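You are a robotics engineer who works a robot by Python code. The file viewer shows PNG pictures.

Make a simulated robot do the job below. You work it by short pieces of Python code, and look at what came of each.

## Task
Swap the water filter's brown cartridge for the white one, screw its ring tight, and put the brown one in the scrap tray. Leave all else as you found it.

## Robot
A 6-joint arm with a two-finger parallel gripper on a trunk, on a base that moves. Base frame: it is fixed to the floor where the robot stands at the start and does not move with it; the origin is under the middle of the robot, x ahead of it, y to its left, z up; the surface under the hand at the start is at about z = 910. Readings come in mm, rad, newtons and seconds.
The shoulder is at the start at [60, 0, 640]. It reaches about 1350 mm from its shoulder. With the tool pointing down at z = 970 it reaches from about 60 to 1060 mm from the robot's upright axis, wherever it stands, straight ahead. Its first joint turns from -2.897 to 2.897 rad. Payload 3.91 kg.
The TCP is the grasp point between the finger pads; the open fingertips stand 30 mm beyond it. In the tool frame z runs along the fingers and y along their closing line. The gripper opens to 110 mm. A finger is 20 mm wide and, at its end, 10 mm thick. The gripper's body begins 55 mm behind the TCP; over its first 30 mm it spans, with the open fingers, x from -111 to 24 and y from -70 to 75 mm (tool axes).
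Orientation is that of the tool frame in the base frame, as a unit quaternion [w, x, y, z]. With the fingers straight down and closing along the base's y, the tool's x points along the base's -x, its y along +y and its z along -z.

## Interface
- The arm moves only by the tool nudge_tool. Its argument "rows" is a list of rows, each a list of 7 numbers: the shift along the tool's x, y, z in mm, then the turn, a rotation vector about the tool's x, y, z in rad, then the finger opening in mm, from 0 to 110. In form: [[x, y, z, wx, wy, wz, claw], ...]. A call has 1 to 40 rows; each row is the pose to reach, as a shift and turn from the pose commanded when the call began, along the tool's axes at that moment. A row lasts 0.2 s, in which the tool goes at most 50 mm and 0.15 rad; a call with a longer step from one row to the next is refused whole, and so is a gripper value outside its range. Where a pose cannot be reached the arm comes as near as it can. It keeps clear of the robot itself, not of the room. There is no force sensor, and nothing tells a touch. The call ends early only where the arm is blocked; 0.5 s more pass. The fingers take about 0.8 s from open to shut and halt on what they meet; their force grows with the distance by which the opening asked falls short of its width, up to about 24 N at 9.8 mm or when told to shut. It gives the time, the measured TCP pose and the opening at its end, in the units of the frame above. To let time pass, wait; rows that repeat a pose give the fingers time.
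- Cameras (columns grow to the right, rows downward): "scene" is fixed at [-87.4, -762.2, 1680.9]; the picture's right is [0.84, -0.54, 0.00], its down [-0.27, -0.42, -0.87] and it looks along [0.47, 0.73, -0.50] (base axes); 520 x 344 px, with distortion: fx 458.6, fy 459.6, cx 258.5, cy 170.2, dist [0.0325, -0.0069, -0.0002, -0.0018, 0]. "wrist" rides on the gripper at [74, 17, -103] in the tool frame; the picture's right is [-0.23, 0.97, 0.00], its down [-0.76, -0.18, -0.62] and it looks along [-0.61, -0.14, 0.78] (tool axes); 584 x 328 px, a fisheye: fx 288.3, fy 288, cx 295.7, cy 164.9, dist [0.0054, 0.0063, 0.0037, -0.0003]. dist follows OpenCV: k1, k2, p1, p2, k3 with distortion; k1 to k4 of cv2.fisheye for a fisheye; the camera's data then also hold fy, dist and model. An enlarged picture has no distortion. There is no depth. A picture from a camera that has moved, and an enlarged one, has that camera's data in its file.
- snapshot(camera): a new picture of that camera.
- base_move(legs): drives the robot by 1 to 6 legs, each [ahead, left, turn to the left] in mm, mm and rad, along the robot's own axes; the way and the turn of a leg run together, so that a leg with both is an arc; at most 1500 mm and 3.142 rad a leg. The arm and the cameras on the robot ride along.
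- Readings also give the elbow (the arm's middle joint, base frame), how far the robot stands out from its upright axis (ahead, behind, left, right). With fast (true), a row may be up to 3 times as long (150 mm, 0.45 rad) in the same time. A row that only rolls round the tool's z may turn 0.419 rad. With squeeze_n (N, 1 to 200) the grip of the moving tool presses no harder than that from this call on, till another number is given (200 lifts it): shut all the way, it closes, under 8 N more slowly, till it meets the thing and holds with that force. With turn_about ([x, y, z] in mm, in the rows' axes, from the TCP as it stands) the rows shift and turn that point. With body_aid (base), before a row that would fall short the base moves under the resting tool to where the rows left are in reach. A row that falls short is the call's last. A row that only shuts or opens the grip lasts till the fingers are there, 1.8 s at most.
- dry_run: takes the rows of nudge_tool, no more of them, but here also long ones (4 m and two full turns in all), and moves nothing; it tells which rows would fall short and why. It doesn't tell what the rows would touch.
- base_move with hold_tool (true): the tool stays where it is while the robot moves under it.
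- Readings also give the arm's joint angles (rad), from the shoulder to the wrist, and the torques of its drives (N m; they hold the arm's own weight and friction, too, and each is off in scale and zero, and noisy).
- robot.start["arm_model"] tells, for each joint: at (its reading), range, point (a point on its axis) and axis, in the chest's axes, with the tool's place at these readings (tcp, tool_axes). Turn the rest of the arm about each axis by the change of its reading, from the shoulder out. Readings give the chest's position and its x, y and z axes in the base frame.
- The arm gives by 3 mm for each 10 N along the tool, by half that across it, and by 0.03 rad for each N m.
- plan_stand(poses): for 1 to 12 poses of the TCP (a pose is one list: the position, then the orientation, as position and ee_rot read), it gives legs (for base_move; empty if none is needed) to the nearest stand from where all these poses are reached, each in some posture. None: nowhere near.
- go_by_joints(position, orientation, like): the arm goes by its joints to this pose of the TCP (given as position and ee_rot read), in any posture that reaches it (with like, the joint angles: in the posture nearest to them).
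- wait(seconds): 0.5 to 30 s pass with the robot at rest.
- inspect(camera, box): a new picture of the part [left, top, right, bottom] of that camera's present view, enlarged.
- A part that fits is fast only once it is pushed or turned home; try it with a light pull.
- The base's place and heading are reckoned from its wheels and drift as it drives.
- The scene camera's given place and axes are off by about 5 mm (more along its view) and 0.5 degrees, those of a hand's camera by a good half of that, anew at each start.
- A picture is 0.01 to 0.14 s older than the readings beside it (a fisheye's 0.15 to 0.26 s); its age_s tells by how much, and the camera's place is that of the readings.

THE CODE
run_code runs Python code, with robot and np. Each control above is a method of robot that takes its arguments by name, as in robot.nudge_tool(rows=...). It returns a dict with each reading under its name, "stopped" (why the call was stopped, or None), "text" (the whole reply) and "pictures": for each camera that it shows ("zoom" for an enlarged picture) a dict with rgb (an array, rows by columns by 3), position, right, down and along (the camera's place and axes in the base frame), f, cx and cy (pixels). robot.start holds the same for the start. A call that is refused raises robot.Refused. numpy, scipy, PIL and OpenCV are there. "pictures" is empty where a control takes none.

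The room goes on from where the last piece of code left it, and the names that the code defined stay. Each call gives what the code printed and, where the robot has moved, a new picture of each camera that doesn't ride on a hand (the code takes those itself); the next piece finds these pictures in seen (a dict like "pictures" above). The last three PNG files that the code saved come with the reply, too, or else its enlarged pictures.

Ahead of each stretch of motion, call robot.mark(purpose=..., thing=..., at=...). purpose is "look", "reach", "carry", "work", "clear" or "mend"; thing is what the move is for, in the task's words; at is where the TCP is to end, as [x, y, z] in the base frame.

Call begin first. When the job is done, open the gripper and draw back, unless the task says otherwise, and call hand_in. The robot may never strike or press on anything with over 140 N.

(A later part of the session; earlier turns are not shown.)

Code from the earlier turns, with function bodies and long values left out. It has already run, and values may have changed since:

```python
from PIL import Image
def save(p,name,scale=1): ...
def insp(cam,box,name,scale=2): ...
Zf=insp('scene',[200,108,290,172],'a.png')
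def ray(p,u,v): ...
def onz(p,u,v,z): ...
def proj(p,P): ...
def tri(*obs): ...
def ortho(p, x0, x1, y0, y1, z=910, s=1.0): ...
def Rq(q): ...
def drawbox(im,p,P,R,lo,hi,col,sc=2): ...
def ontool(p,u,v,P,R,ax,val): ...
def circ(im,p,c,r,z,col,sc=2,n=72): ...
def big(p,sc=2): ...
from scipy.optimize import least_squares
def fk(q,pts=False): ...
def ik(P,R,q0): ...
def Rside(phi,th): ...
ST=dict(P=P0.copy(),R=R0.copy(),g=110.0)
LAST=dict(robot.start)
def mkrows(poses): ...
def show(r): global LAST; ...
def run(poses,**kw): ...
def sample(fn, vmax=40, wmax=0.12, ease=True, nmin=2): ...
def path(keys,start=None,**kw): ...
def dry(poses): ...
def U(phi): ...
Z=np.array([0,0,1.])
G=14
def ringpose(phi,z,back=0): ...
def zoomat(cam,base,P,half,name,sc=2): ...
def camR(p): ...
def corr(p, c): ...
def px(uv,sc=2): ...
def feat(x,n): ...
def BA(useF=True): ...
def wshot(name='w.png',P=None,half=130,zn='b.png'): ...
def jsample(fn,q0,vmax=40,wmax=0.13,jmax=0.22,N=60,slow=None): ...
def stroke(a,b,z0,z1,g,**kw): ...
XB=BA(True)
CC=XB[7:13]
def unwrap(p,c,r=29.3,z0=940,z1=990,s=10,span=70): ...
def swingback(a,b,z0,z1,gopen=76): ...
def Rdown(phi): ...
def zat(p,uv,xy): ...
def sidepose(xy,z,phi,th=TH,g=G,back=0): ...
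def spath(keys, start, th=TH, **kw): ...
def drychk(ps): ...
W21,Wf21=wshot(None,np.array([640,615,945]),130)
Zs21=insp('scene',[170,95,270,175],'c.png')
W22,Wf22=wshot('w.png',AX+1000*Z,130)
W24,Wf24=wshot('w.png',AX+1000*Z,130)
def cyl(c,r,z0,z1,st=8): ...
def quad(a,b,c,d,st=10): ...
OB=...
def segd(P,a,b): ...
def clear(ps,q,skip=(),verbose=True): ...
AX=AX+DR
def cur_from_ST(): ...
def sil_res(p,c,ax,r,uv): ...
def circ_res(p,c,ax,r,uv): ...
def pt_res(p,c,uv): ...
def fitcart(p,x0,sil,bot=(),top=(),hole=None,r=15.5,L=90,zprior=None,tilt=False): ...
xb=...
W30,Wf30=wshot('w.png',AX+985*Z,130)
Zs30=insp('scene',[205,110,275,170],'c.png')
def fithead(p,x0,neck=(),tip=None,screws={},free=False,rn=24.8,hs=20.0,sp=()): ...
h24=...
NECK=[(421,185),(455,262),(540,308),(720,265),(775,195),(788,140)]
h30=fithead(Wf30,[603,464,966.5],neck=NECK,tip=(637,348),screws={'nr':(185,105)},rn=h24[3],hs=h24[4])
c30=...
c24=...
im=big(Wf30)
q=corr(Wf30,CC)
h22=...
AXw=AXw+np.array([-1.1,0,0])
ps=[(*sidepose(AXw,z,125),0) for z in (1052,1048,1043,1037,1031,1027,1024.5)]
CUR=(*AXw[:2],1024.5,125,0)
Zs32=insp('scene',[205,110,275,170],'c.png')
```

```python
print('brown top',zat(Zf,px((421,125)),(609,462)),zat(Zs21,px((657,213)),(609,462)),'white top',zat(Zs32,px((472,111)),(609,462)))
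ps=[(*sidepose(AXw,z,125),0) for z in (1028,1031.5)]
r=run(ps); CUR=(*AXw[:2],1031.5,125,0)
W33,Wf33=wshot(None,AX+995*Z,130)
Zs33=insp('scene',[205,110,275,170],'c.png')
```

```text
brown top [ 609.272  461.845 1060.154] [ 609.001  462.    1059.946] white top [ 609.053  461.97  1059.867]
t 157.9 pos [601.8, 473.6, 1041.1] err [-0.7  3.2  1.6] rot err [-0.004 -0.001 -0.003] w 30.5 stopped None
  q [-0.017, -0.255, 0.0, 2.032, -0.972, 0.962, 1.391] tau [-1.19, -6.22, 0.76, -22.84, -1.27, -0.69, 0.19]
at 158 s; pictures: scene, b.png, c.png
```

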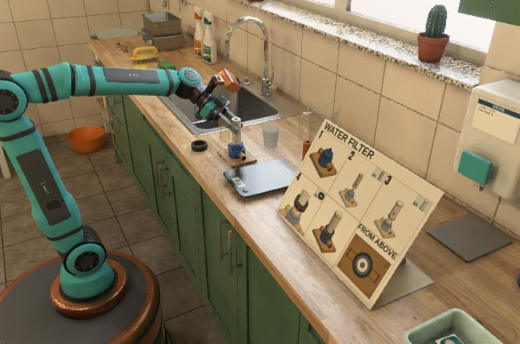

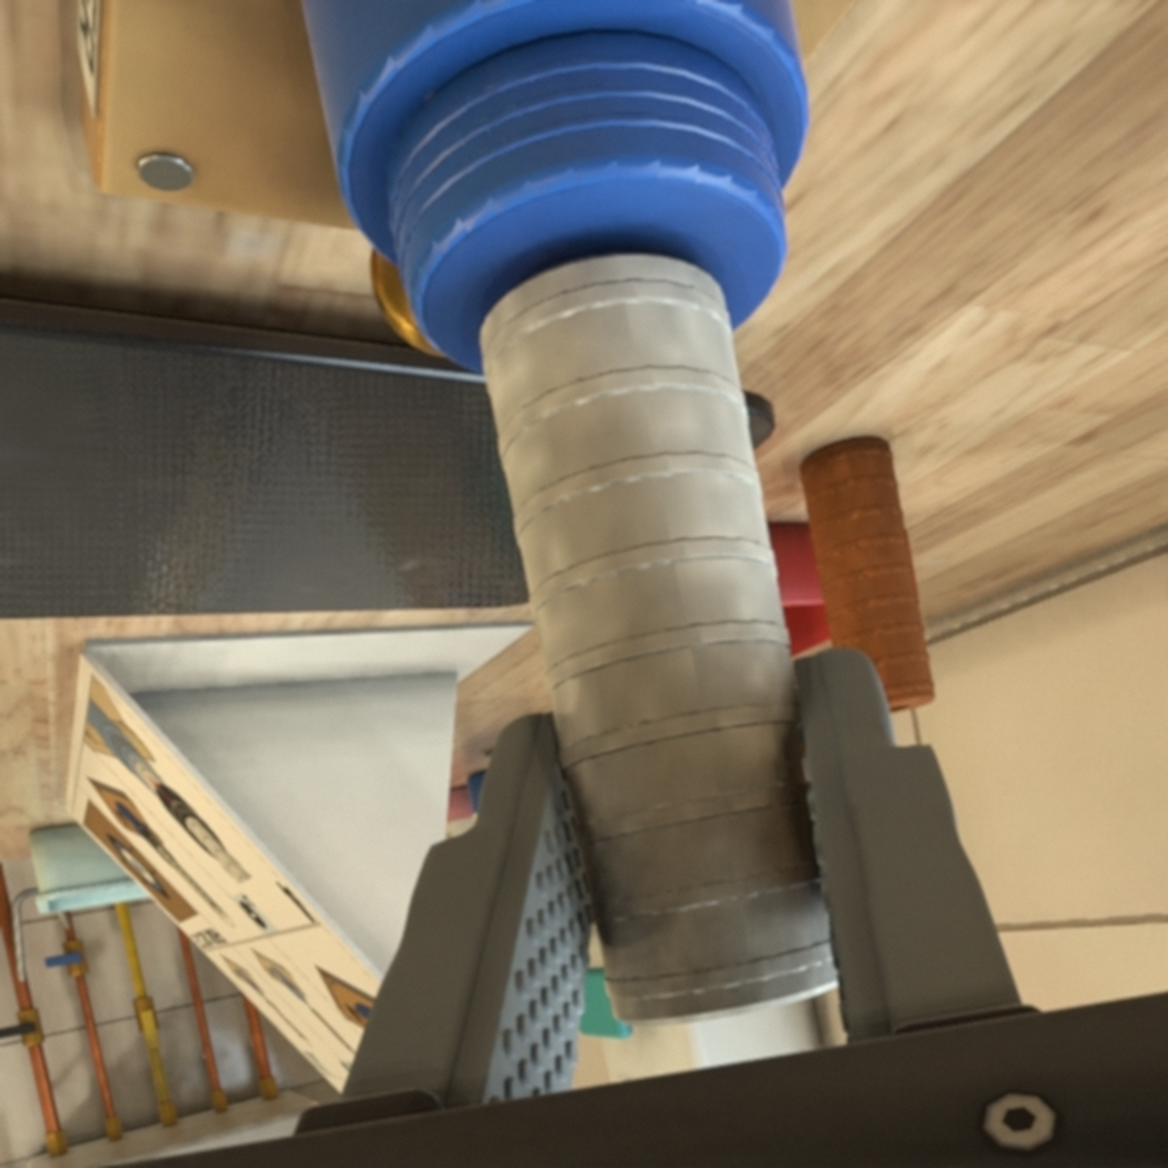

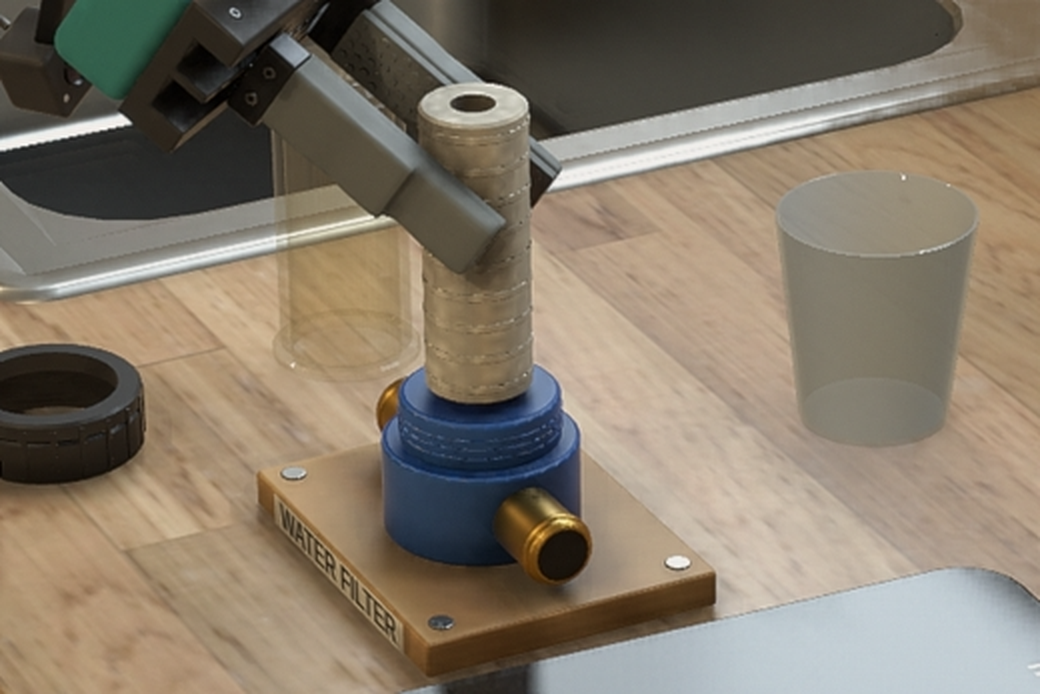

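```python
AXw=AXw+np.array([0.1,-0.3,0])
ps=[(*sidepose(AXw,z,125),0) for z in (1038,1048,1053,1048,1040,1032,1026,1022)]
robot.mark(purpose='work',thing='white cartridge',at=list(ps[-1][0]))
r=run(ps)
Zs34=insp('scene',[215,112,260,142],'a.png')
r=run([(*sidepose(AXw,z,125),0) for z in (1027,1030.2)]); CUR=(*AXw[:2],1030.2,125,0)
Zs35=insp('scene',[215,112,260,142],'c.png')
W35,Wf35=wshot(None,AX+995*Z,130)
```

```text
t 159.7 pos [600.3, 473.1, 1038.2] err [-2.3  3.   8.2] rot err [-0.01  -0.011 -0.001] w 30.5 stopped None
  q [-0.019, -0.257, 0.0, 2.042, -0.99, 0.953, 1.41] tau [-1.23, 0.07, 1.13, -8.81, 2.2, 0.66, 0.08]
t 160.4 pos [602.1, 473.1, 1037.5] err [-0.5  3.  -0.7] rot err [-0.001 -0.001 -0.003] w 30.5 stopped None
  q [-0.016, -0.255, 0.0, 2.037, -0.972, 0.956, 1.395] tau [0.33, -7.3, 0.79, -23.02, -1.33, -0.22, 0.13]
at 160 s; pictures: scene, a.png, c.png, b.png
```

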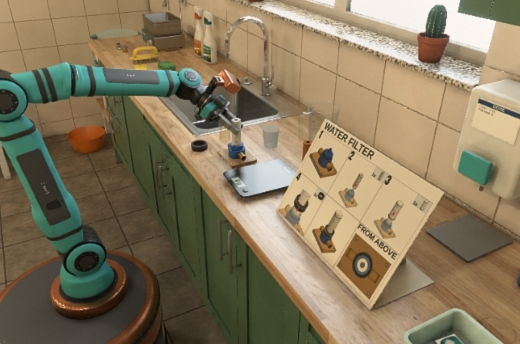

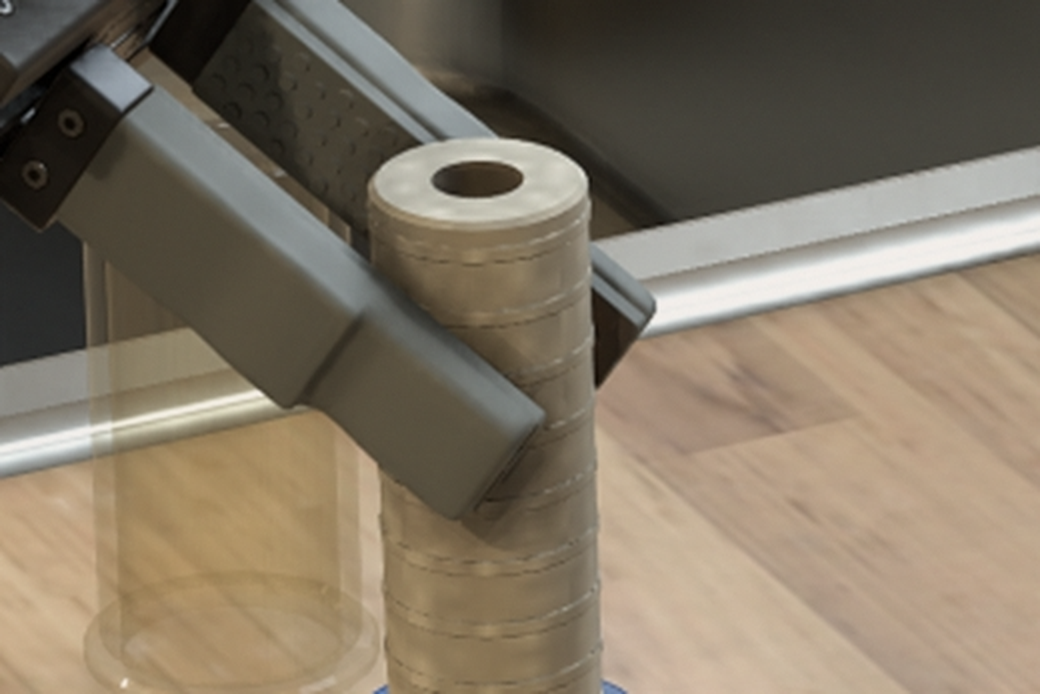

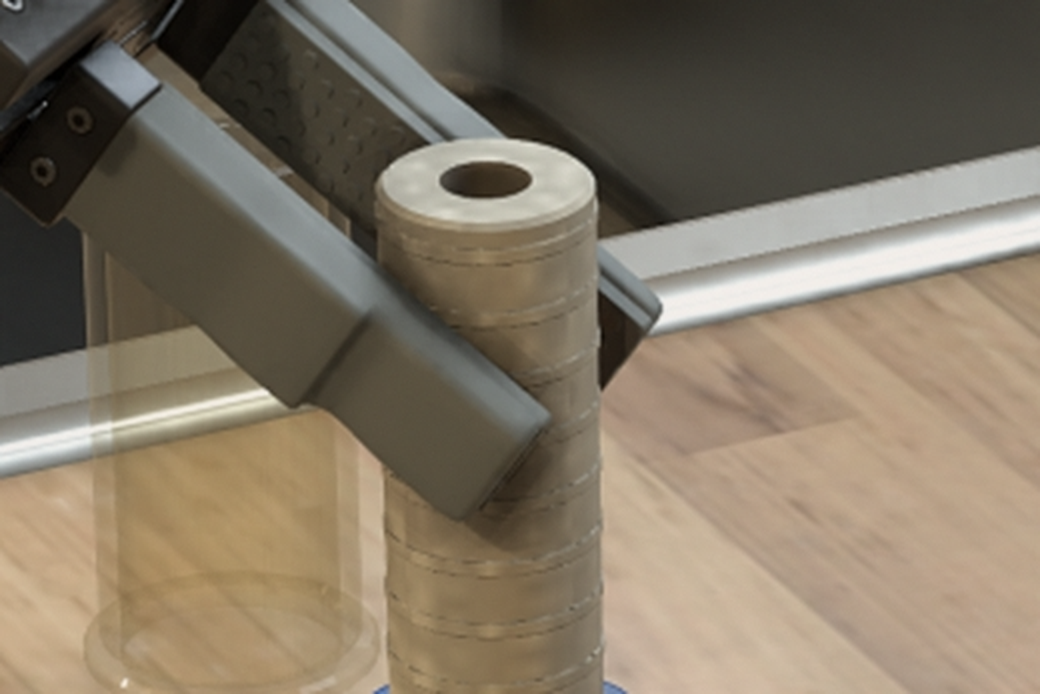

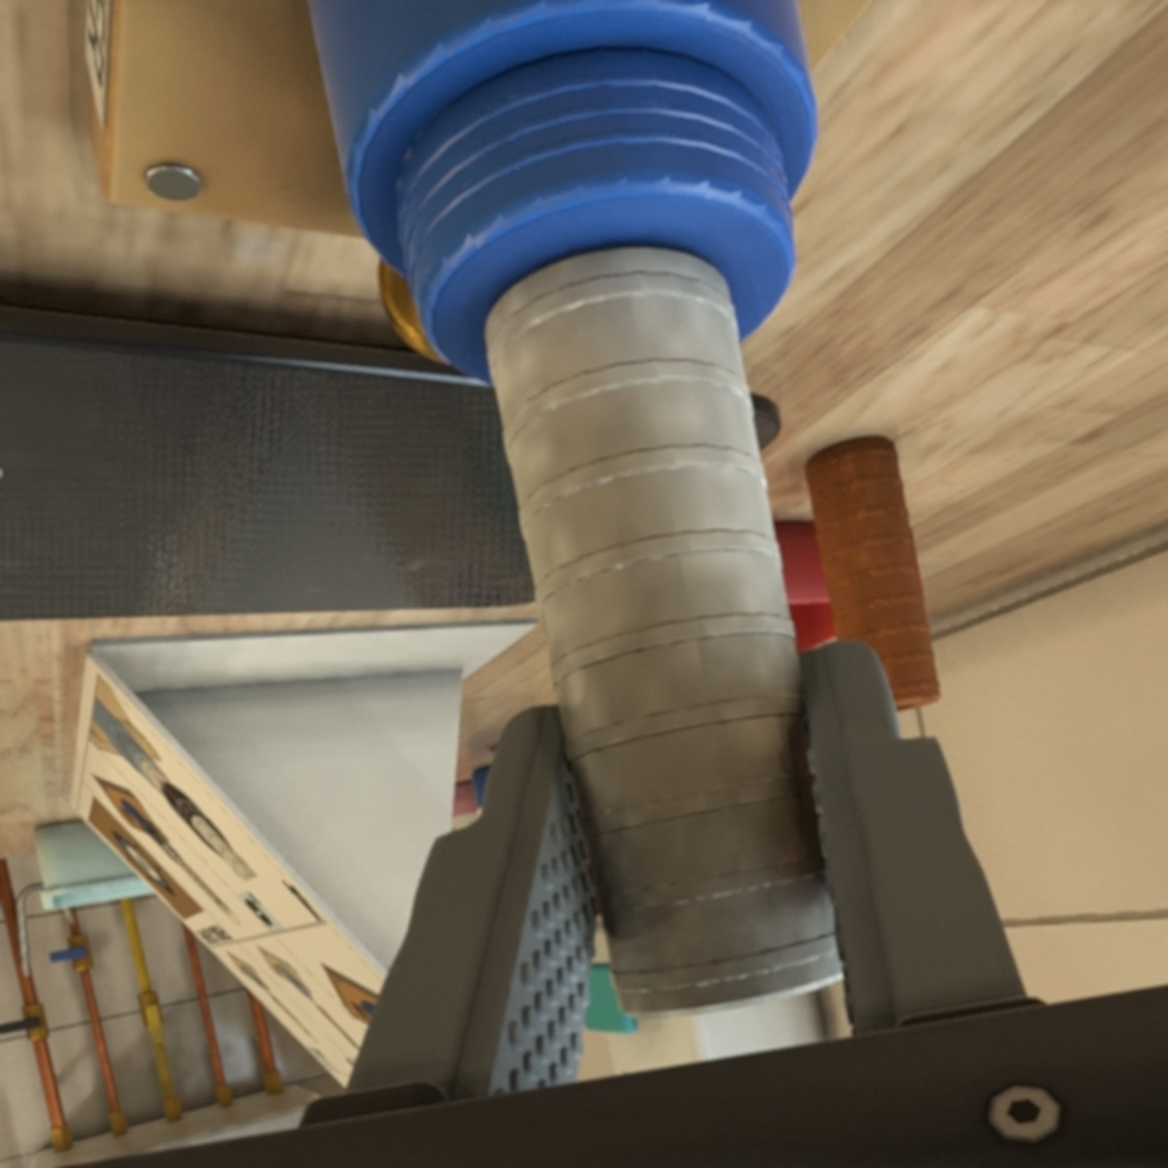

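```python
d=np.array([-1.5,2.9,0.0]); ST['P']=ST['P']+d; AXw=AXw+d; print(AXw)
Bn=np.array([637.5,608.]); An=np.array([527.5,599.])
OB['white']=cyl(AXw,16,967,1057); OB['head']=cyl(AXw,30,911,967); OB['bowl']=cyl(Bn,23,911,1012); OB['ring']=cyl(An,30,911,931)
robot.mark(purpose='clear',thing='white cartridge',at=list(sidepose(AXw+45*U(125),1052,125)[0]))
ps=[(*sidepose(AXw,1029.5,125),58)]+spath([(*(AXw+50*U(125))[:2],1052,125,62)],(*AXw[:2],1029.5,125,58),vmax=26)[:-1]
r=run(ps); CUR=cur_from_ST()
pre=Bn+62*U(125)[:2]
ps=spath([(565,590,1052,125,66),(pre[0]-12,pre[1]-4,1020,125,70),(*pre,998,125,70)],CUR,vmax=32)
clear(ps,LAST['joint angles']); drychk(ps)
robot.mark(purpose='reach',thing='bowl',at=list(sidepose(Bn,974,125)[0]))
r=run(ps); CUR=(*pre,998,125,70)
W36,Wf36=wshot('w.png',np.array([*Bn,955]),110)
Zs36=insp('scene',[190,105,280,170],'c.png')
```

```text
[607.7 463.6   0. ]
t 162.4 pos [576.9, 510.7, 1058.8] err [1.7 0.7 0.9] rot err [-0.002 -0.001 -0.002] w 61.5 stopped None
  q [-0.106, -0.298, 0.0, 2.032, -0.963, 1.059, 1.405] tau [0.03, -4.7, 0.63, -22.79, -1.13, -0.5, 0.21]
{'bowl': (23, 'hand5', 3), 'ring': (51, 'hand6', 8), 'white': (31, 'hand6', 0)} | q min [-0.44 -0.31  0.    2.01 -1.01  1.08  1.42] max [-0.13 -0.18  0.    2.04 -0.96  1.29  1.71]
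9 rows; every row is in reach
t 164.8 pos [599.9, 667.3, 1009.6] err [ 4.5 -0.9  3.6] rot err [-0.001  0.001  0.004] w 69.5 stopped None
  q [-0.431, -0.18, 0.0, 2.025, -1.005, 1.258, 1.691] tau [-0.41, -8.61, 1.25, -22.79, -1.25, -0.33, 0.21]
at 165 s; pictures: scene, w.png, b.png, c.png
```

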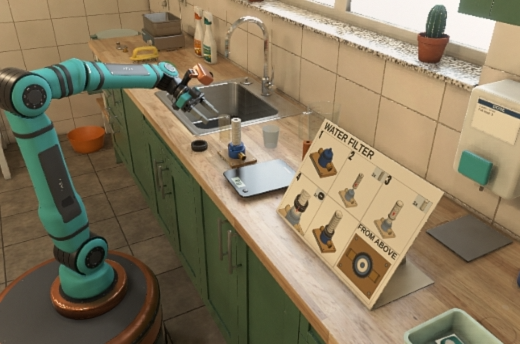

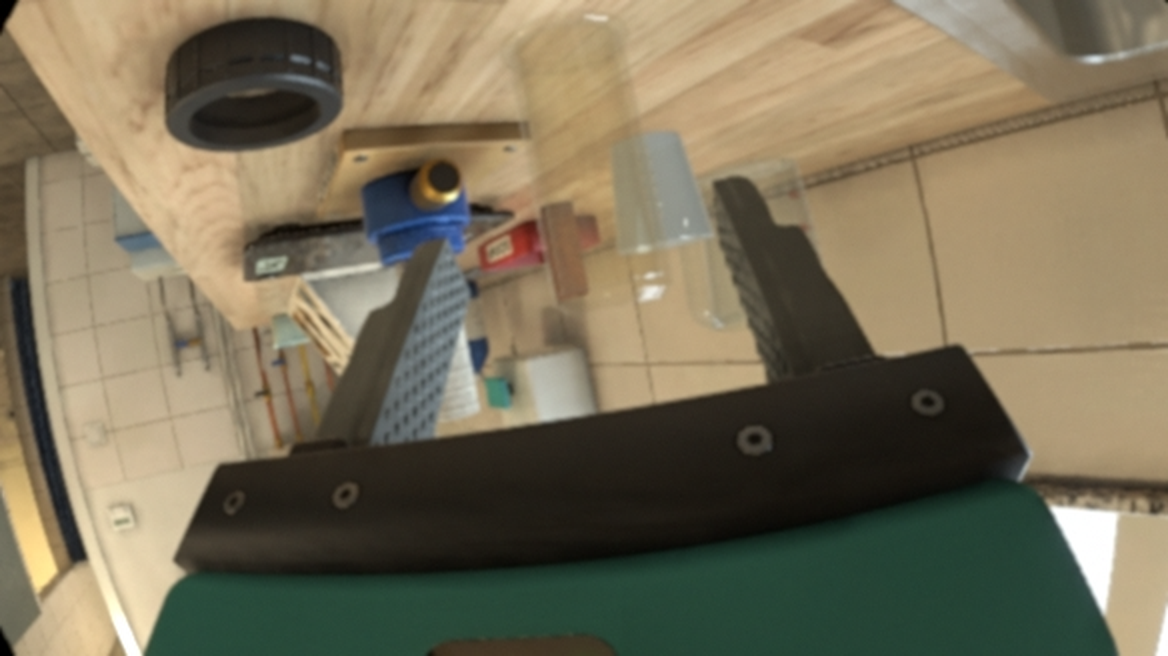

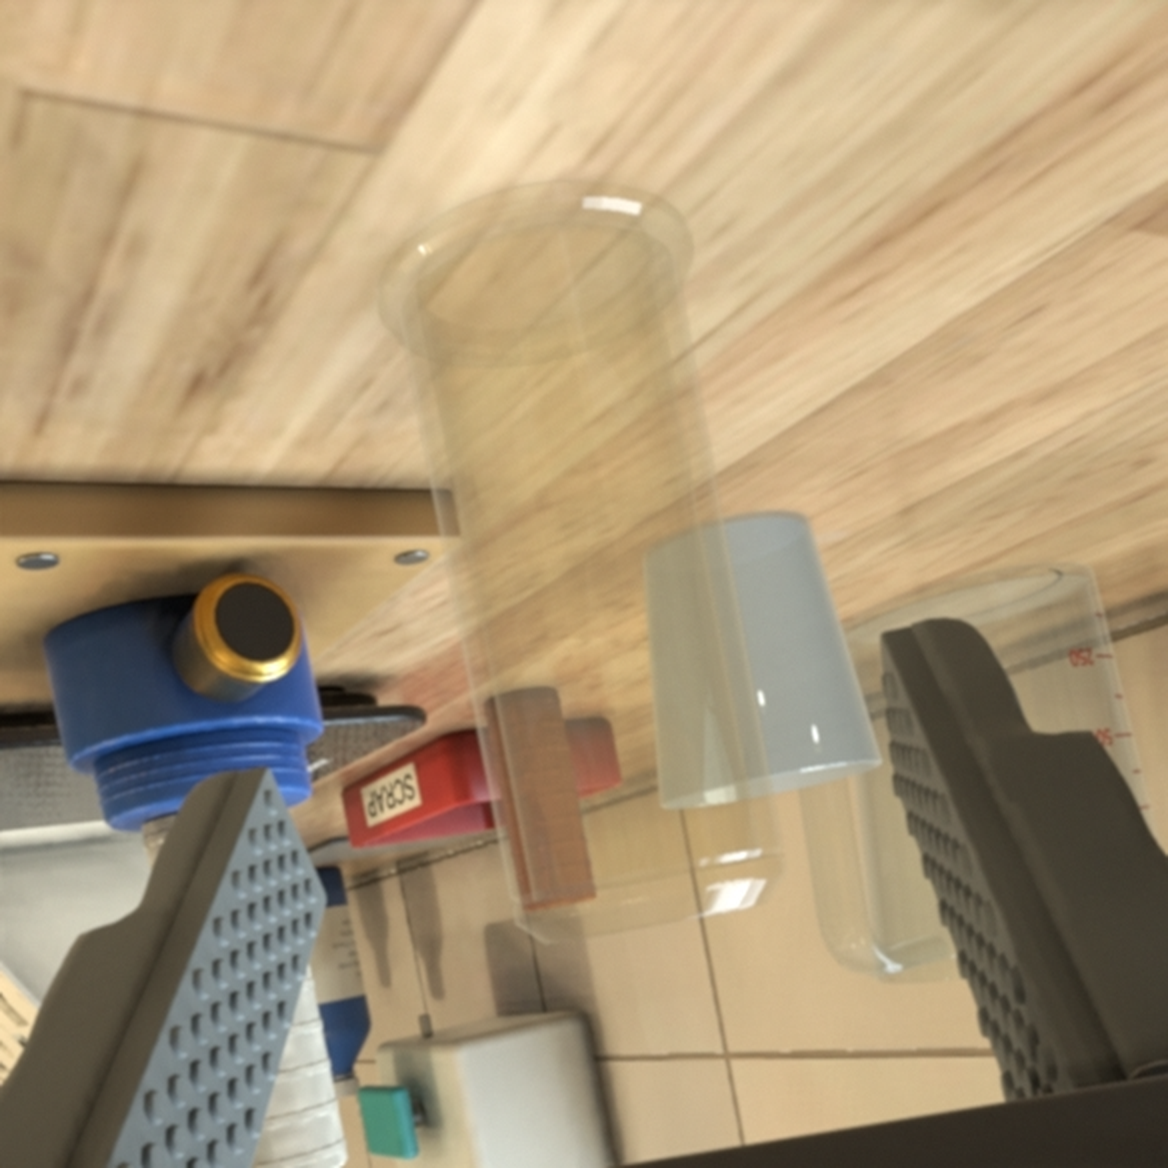

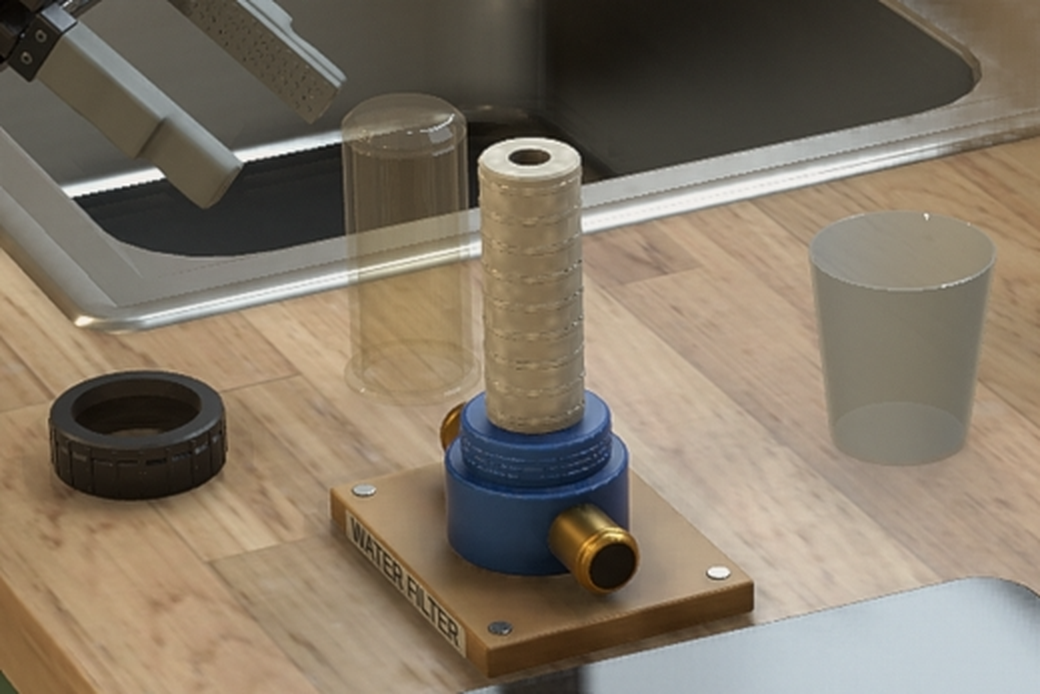

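```python
def fitbowl(p,x0,fl,sil,rf=23.8,rb=21.3,zprior=911.3,zs=1.5,free=False):
    p=corr(p,CC)
    def f(x):
        c=x[:3]
        res=[circ_res(p,c+h*Z,Z,x[3],u)/0.3 for u,h in fl]+[sil_res(p,c,Z,x[4],u)/0.3 for u in sil]+[(c[2]-zprior)/zs,(x[3]-rf)/(2 if free else .05),(x[4]-rb)/(2 if free else .05)]
        return np.array(res)
    s=least_squares(f,np.r_[x0,rf,rb]); print('bowl',s.x,'res',s.fun.round(1)); return s.x
b21=fitbowl(Wf21,[639,614,911.3],[((342,300),1),((430,195),0),((570,157),0),((716,245),1),((470,389),3)],[(398,500),(437,680),(722,400),(762,620)],free=True,zprior=911.5,zs=0.5)
b36=fitbowl(Wf36,[638,608,911.3],[((379,295),1),((470,202),0),((575,180),0),((694,250),1),((490,365),3)],[(432,500),(476,720),(514,920),(706,420),(760,720)],rf=b21[3],rb=b21[4])
q=corr(Wf36,CC)
for n,u in(('nl',(37,561)),('fl',(411,557))): print(n,onz(q,*px(u),922.7),feat(np.r_[607.3,464.3,922.7,XB[3]-0.003,XB[4:7]],n))
Wr36=zoomat('wrist',W36,np.array([*An,920]),70,'b.png')
im=big(Wf36); circ(im,q,b36,b36[3],b36[2],(0,255,0)); circ(im,q,b36,b36[4],b36[2]+94,(0,255,0)); Image.fromarray(im).save('a.png')
print('scene: bowl',onz(Zs36,*px((413,367)),916),'ring top',onz(Zs36,*px((137,409)),934),'white bottom',onz(Zs36,*px((535,412)),971),'top',zat(Zs36,px((529,156)),(609,462)))
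```

```text
bowl [639.604 613.53  911.494  23.709  21.243] res [-0.4 -1.2  0.6  1.1 -0.8  1.1 -0.1 -0.2 -0.7 -0.  -0.  -0. ]
bowl [639.594 607.684 911.054  23.709  21.242] res [ 0.  -0.6 -0.5  1.2 -1.4  0.9 -0.1 -0.1 -0.4 -0.4 -0.2  0.  -0. ]
nl [573.183 520.2   922.7  ] [572.87  520.166 922.7  ]
fl [649.941 514.494 922.7  ] [650.049 514.088 922.7  ]
scene: bowl [644.112 609.557 916.   ] ring top [532.878 599.659 934.   ] white bottom [608.58  461.305 971.   ] top [ 609.224  461.873 1059.83 ]
at 165 s; pictures: b.png, a.png
```

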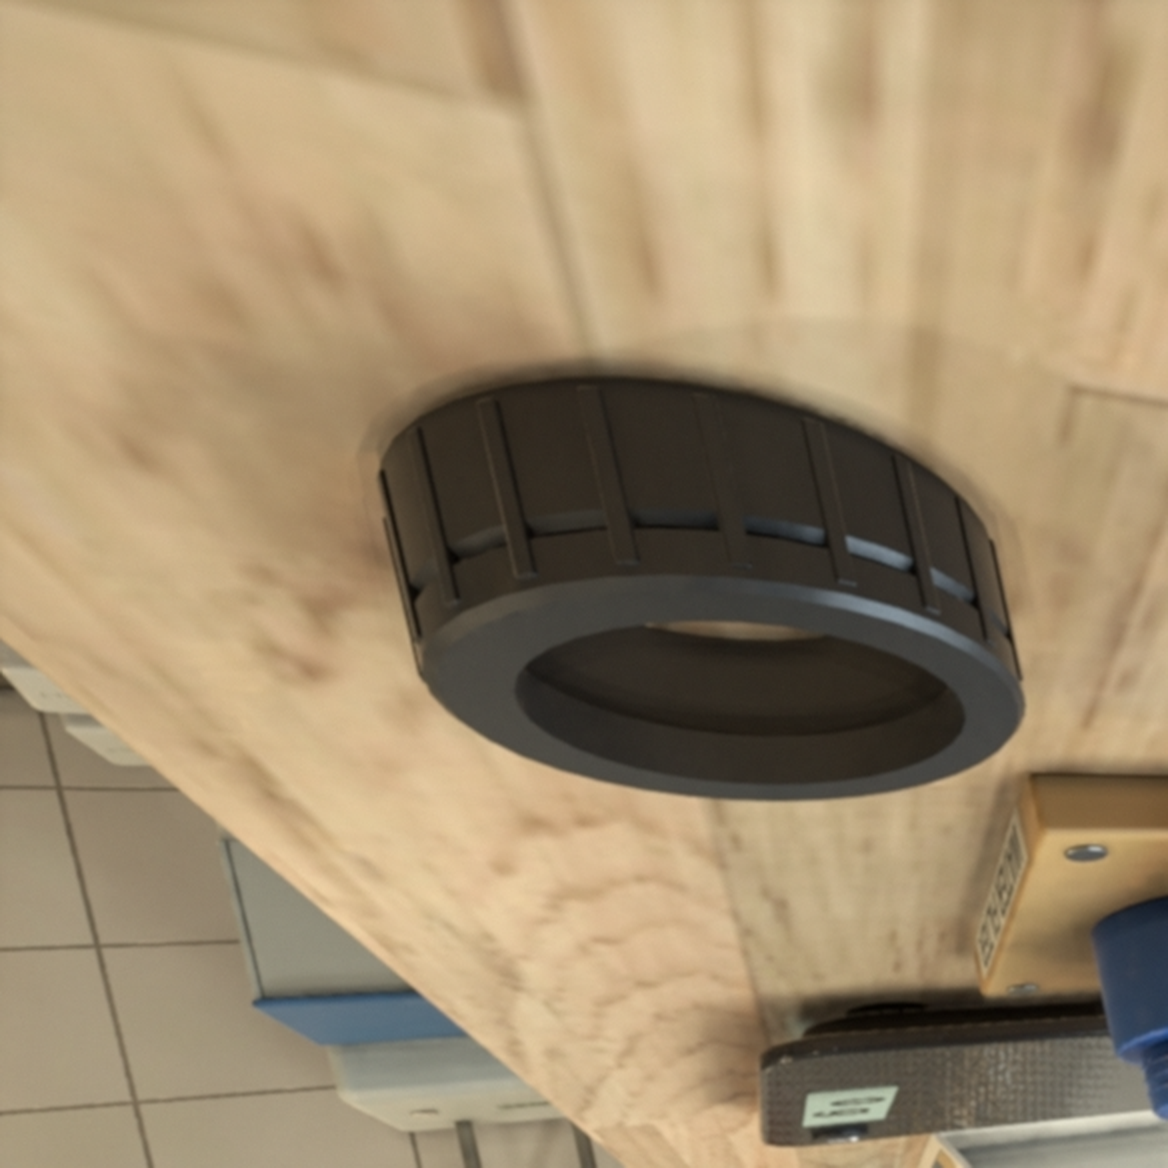

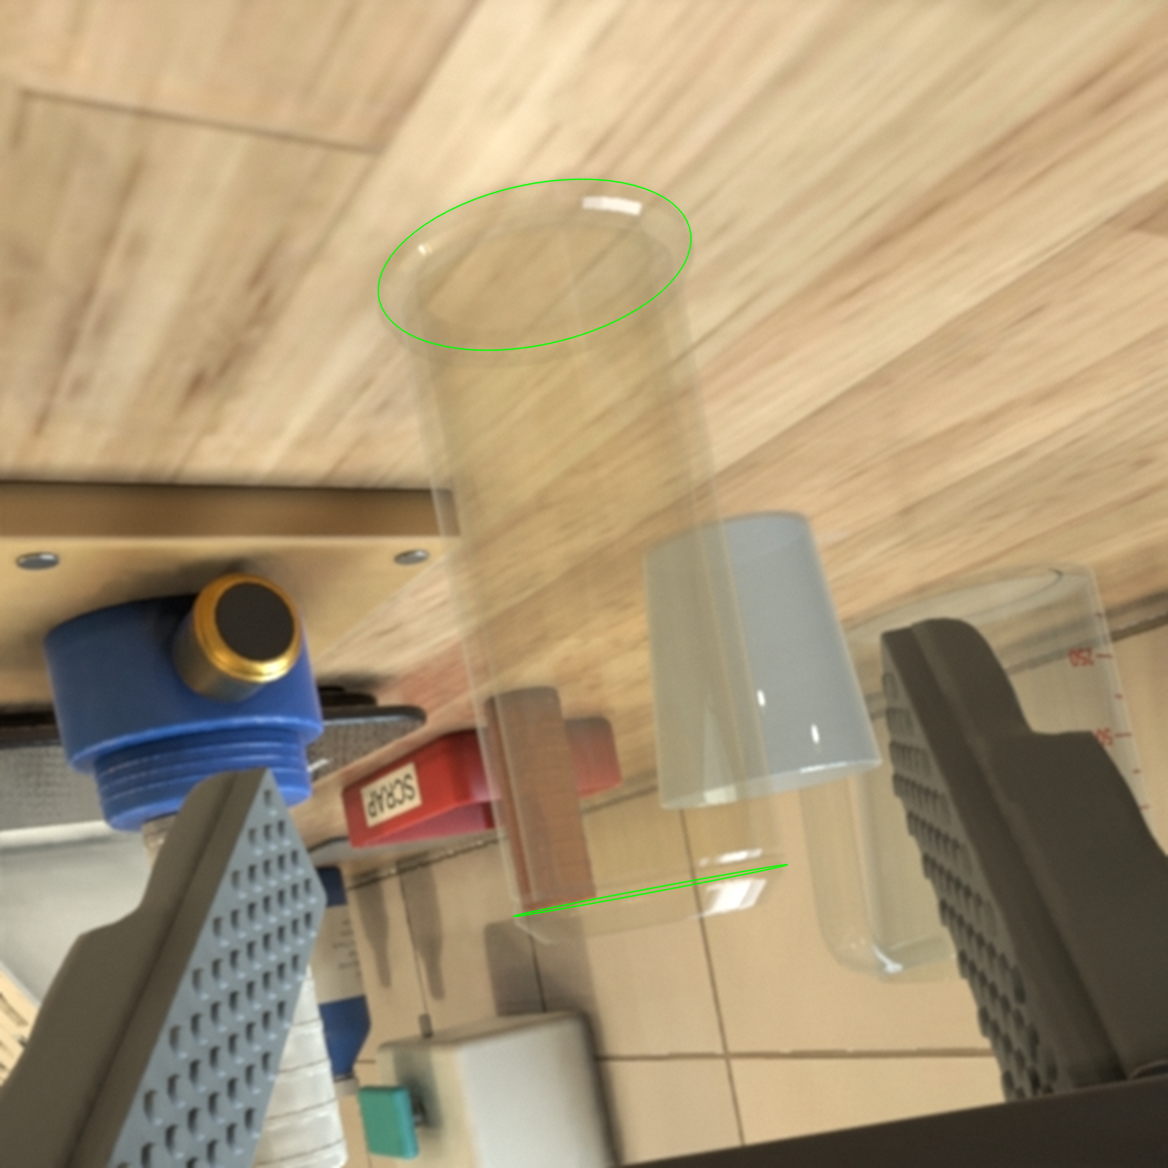

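```python
q=corr(Wr36,CC)
pts=[(516,690),(600,770),(780,783),(964,715),(850,640),(640,625)]
def fitcirc(q,pts,z,x0):
    s=least_squares(lambda x:[circ_res(q,np.array([x[0],x[1],z]),Z,x[2],u) for u in pts],x0); print('circle',s.x,s.fun.round(2)); return s.x
ra=fitcirc(q,pts,930.3,[528,599,22]); An=ra[:2]
Bg=b36[:2]-np.array([1.2,0])
ps=spath([(*(Bg+24*U(125)[:2]),981,125,66),(*Bg,973,125,62)],CUR,vmax=22)
ps+=[(ps[-1][0],ps[-1][1],0)]
robot.mark(purpose='reach',thing='bowl',at=list(ps[-1][0]))
r=run(ps); CUR=(*Bg,973,125,0)
W37,Wf37=wshot(None,np.array([*Bg,945]),130)
```

```text
circle [529.78  596.965  22.494] [-0.43  1.   -0.54 -0.08  0.28  0.2 ]
t 167.5 pos [630.9, 617.7, 981.1] err [-0.9  0.6  0.1] rot err [ 0.002 -0.002  0.001] w 41.8 stopped None
  q [-0.312, -0.147, 0.0, 2.044, -1.037, 1.131, 1.681] tau [0.01, -10.43, 0.76, -22.8, -1.32, -0.31, 0.05]
at 168 s; pictures: scene, b.png
```

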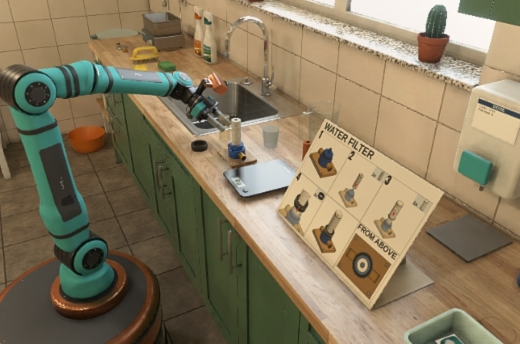

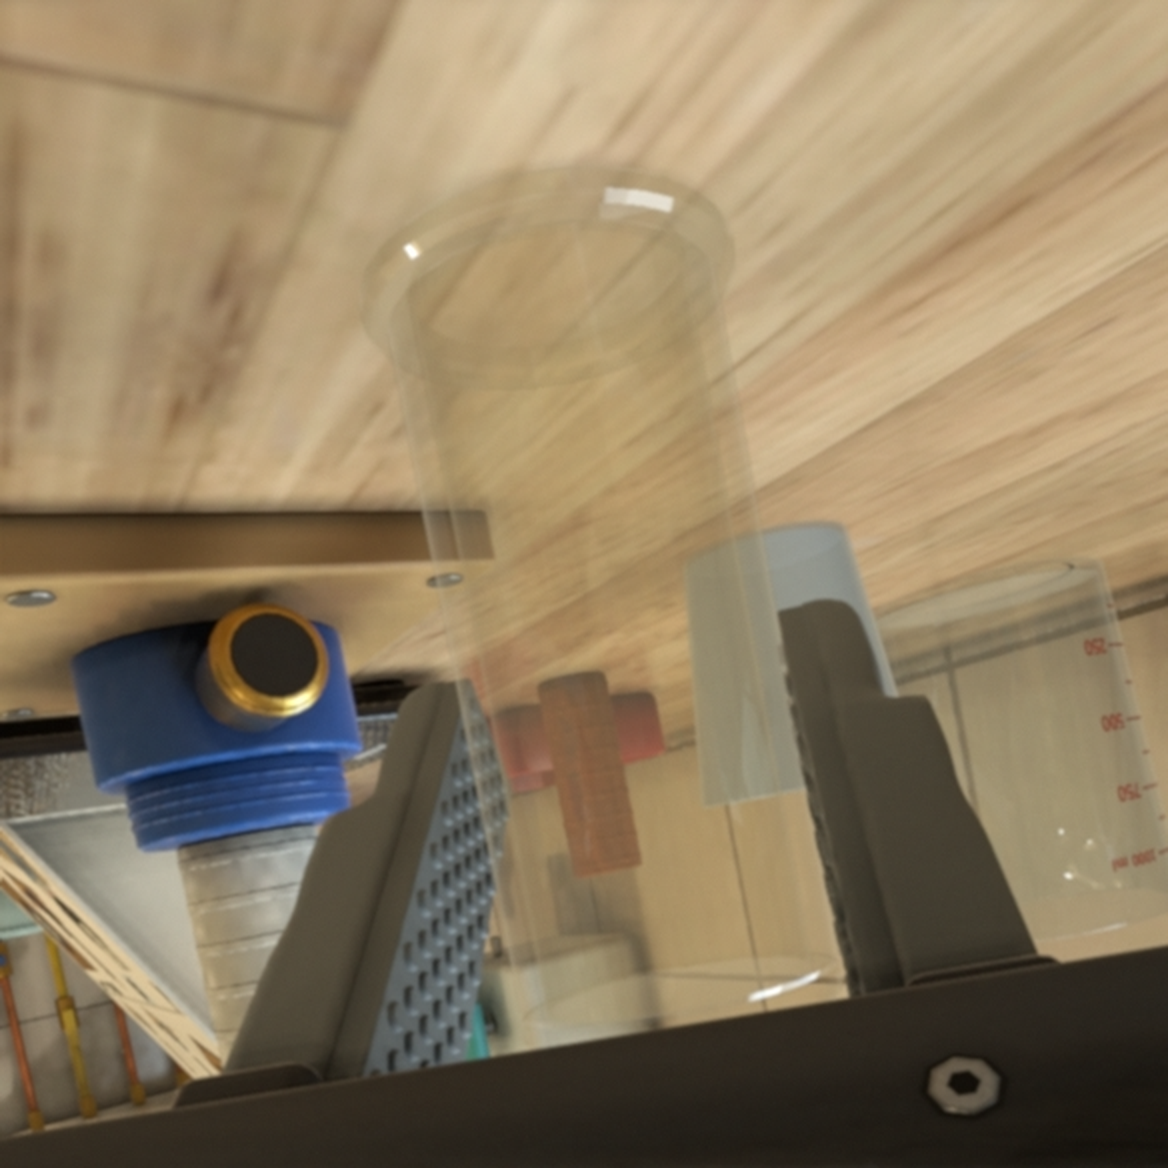

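```python
b37=fitbowl(Wf37,[638,608,911.3],[((361,300),1),((470,192),0),((590,166),0),((735,255),1),((490,390),3)],[(428,540),(454,670),(745,430),(778,600)],rf=b21[3],rb=b21[4])
gp=np.array(LAST['position'])+G*Rq(LAST['ee_rot'])[:,2]; offb=b37[:3]-gp; print('bowl in hand',offb)
T=AXw[:2]-offb[:2]*[1,1]
ps=spath([(Bg[0],Bg[1]-2,1030,125,0),(628,575,1120,125,0),(T[0]+3,T[1]+18,1142,125,0),(*T,1136,125,0),(*T,1129,125,0)],CUR,vmax=32)
print(np.array([p+G*R[:,2] for p,R,g in ps]).round())
drychk(ps)
robot.mark(purpose='carry',thing='bowl',at=list(sidepose(T,1028,125)[0]))
r=run(ps); CUR=(*T,1129,125,0)
W38,Wf38=wshot(None,AXw+1065*Z,110)
Zs38=insp('scene',[210,95,265,140],'c.png')
```

```text
bowl [638.791 609.043 911.502  23.712  21.242] res [ 0.3 -1.  -0.2  1.3 -1.4  0.2  0.4 -0.6 -0.2  0.1  0.1 -0. ]
bowl in hand [  1.293   0.717 -61.56 ]
[[ 638.  608.  984.]
 [ 638.  607. 1007.]
 [ 638.  605. 1038.]
 [ 636.  599. 1068.]
 [ 633.  590. 1097.]
 [ 627.  573. 1122.]
 [ 621.  545. 1133.]
 [ 616.  515. 1139.]
 [ 610.  485. 1142.]
 [ 607.  464. 1138.]
 [ 606.  463. 1129.]]
11 rows; every row is in reach
t 170.3 pos [599.8, 470.9, 1139.0] err [-0.  -1.4  2. ] rot err [ 0.002 -0.002  0.001] w 41.8 stopped None
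  q [-0.01, -0.265, 0.0, 1.859, -0.871, 1.061, 1.21] tau [-0.35, -6.51, 1.04, -23.51, -1.17, -0.74, 0.25]
at 170 s; pictures: scene, b.png, c.png
```

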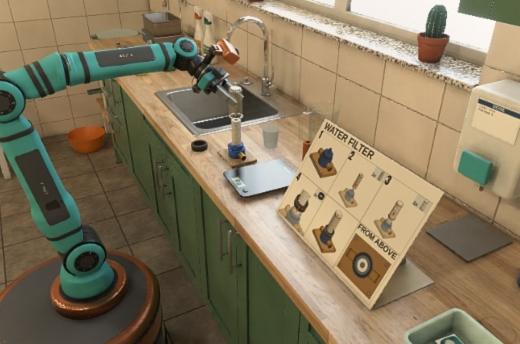

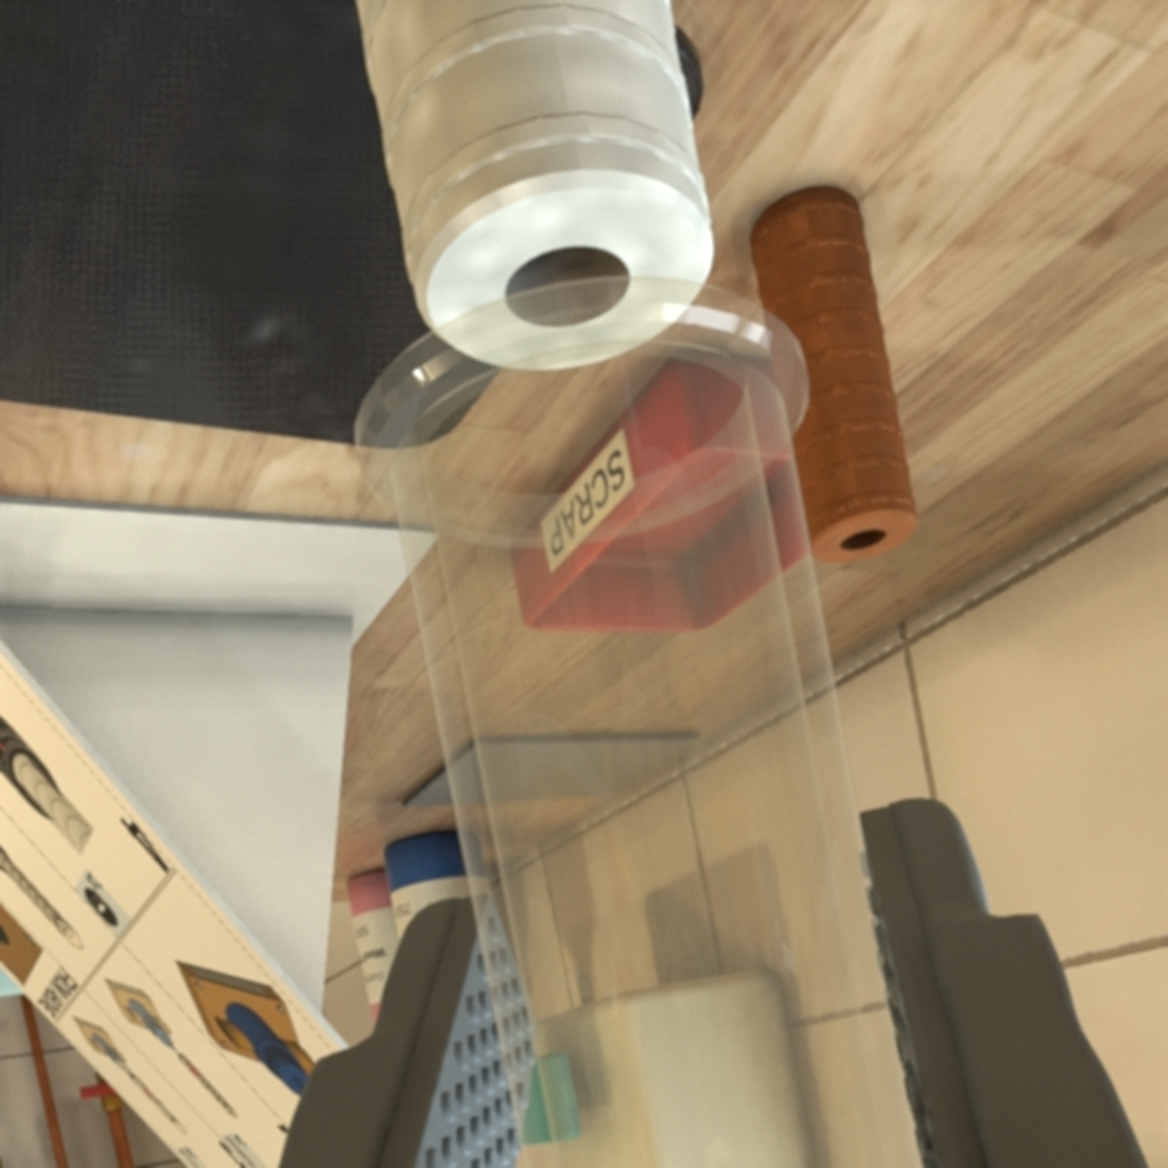

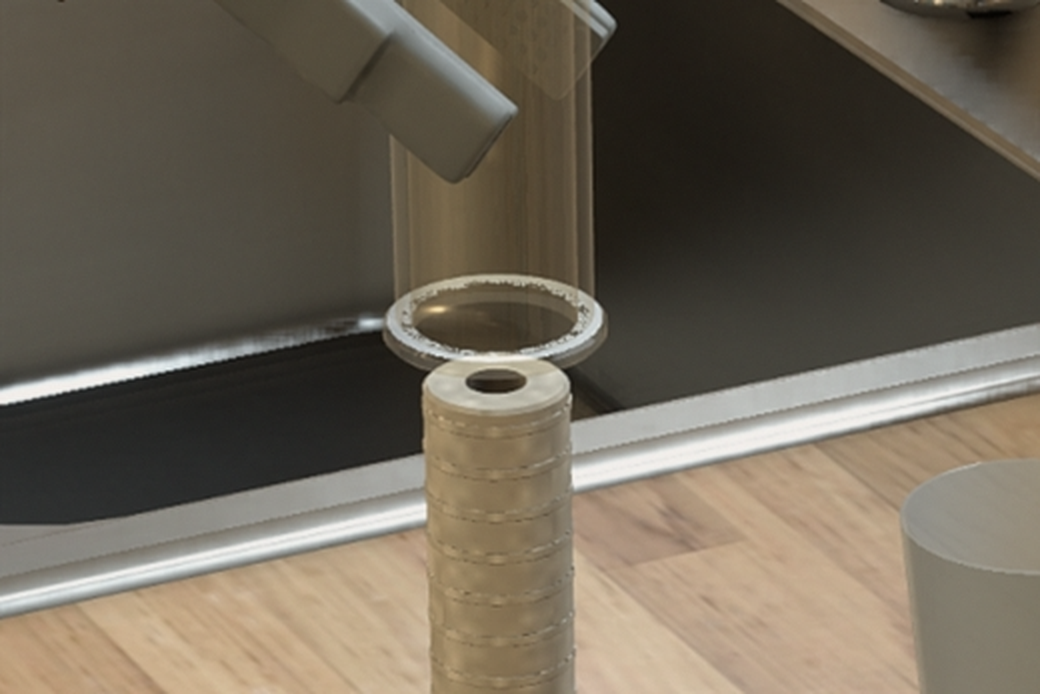

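```python
ps=[(*sidepose(T,z,125),0) for z in (1125,1117,1104,1088,1071,1055,1042,1033,1028,1025.5)]
r=run(ps); CUR=(*T,1025.5,125,0)
W39,Wf39=wshot(None,AXw+995*Z,130)
Zs39=insp('scene',[205,110,275,170],'c.png')
```

```text
t 172.5 pos [599.5, 471.1, 1037.8] err [-0.3 -1.2  4.3] rot err [-0.005 -0.005  0.005] w 41.8 stopped None
  q [-0.012, -0.26, 0.0, 2.042, -0.976, 0.948, 1.391] tau [-1.54, -2.8, 0.32, -15.75, 0.82, -0.11, 0.37]
at 173 s; pictures: scene, b.png, c.png
```

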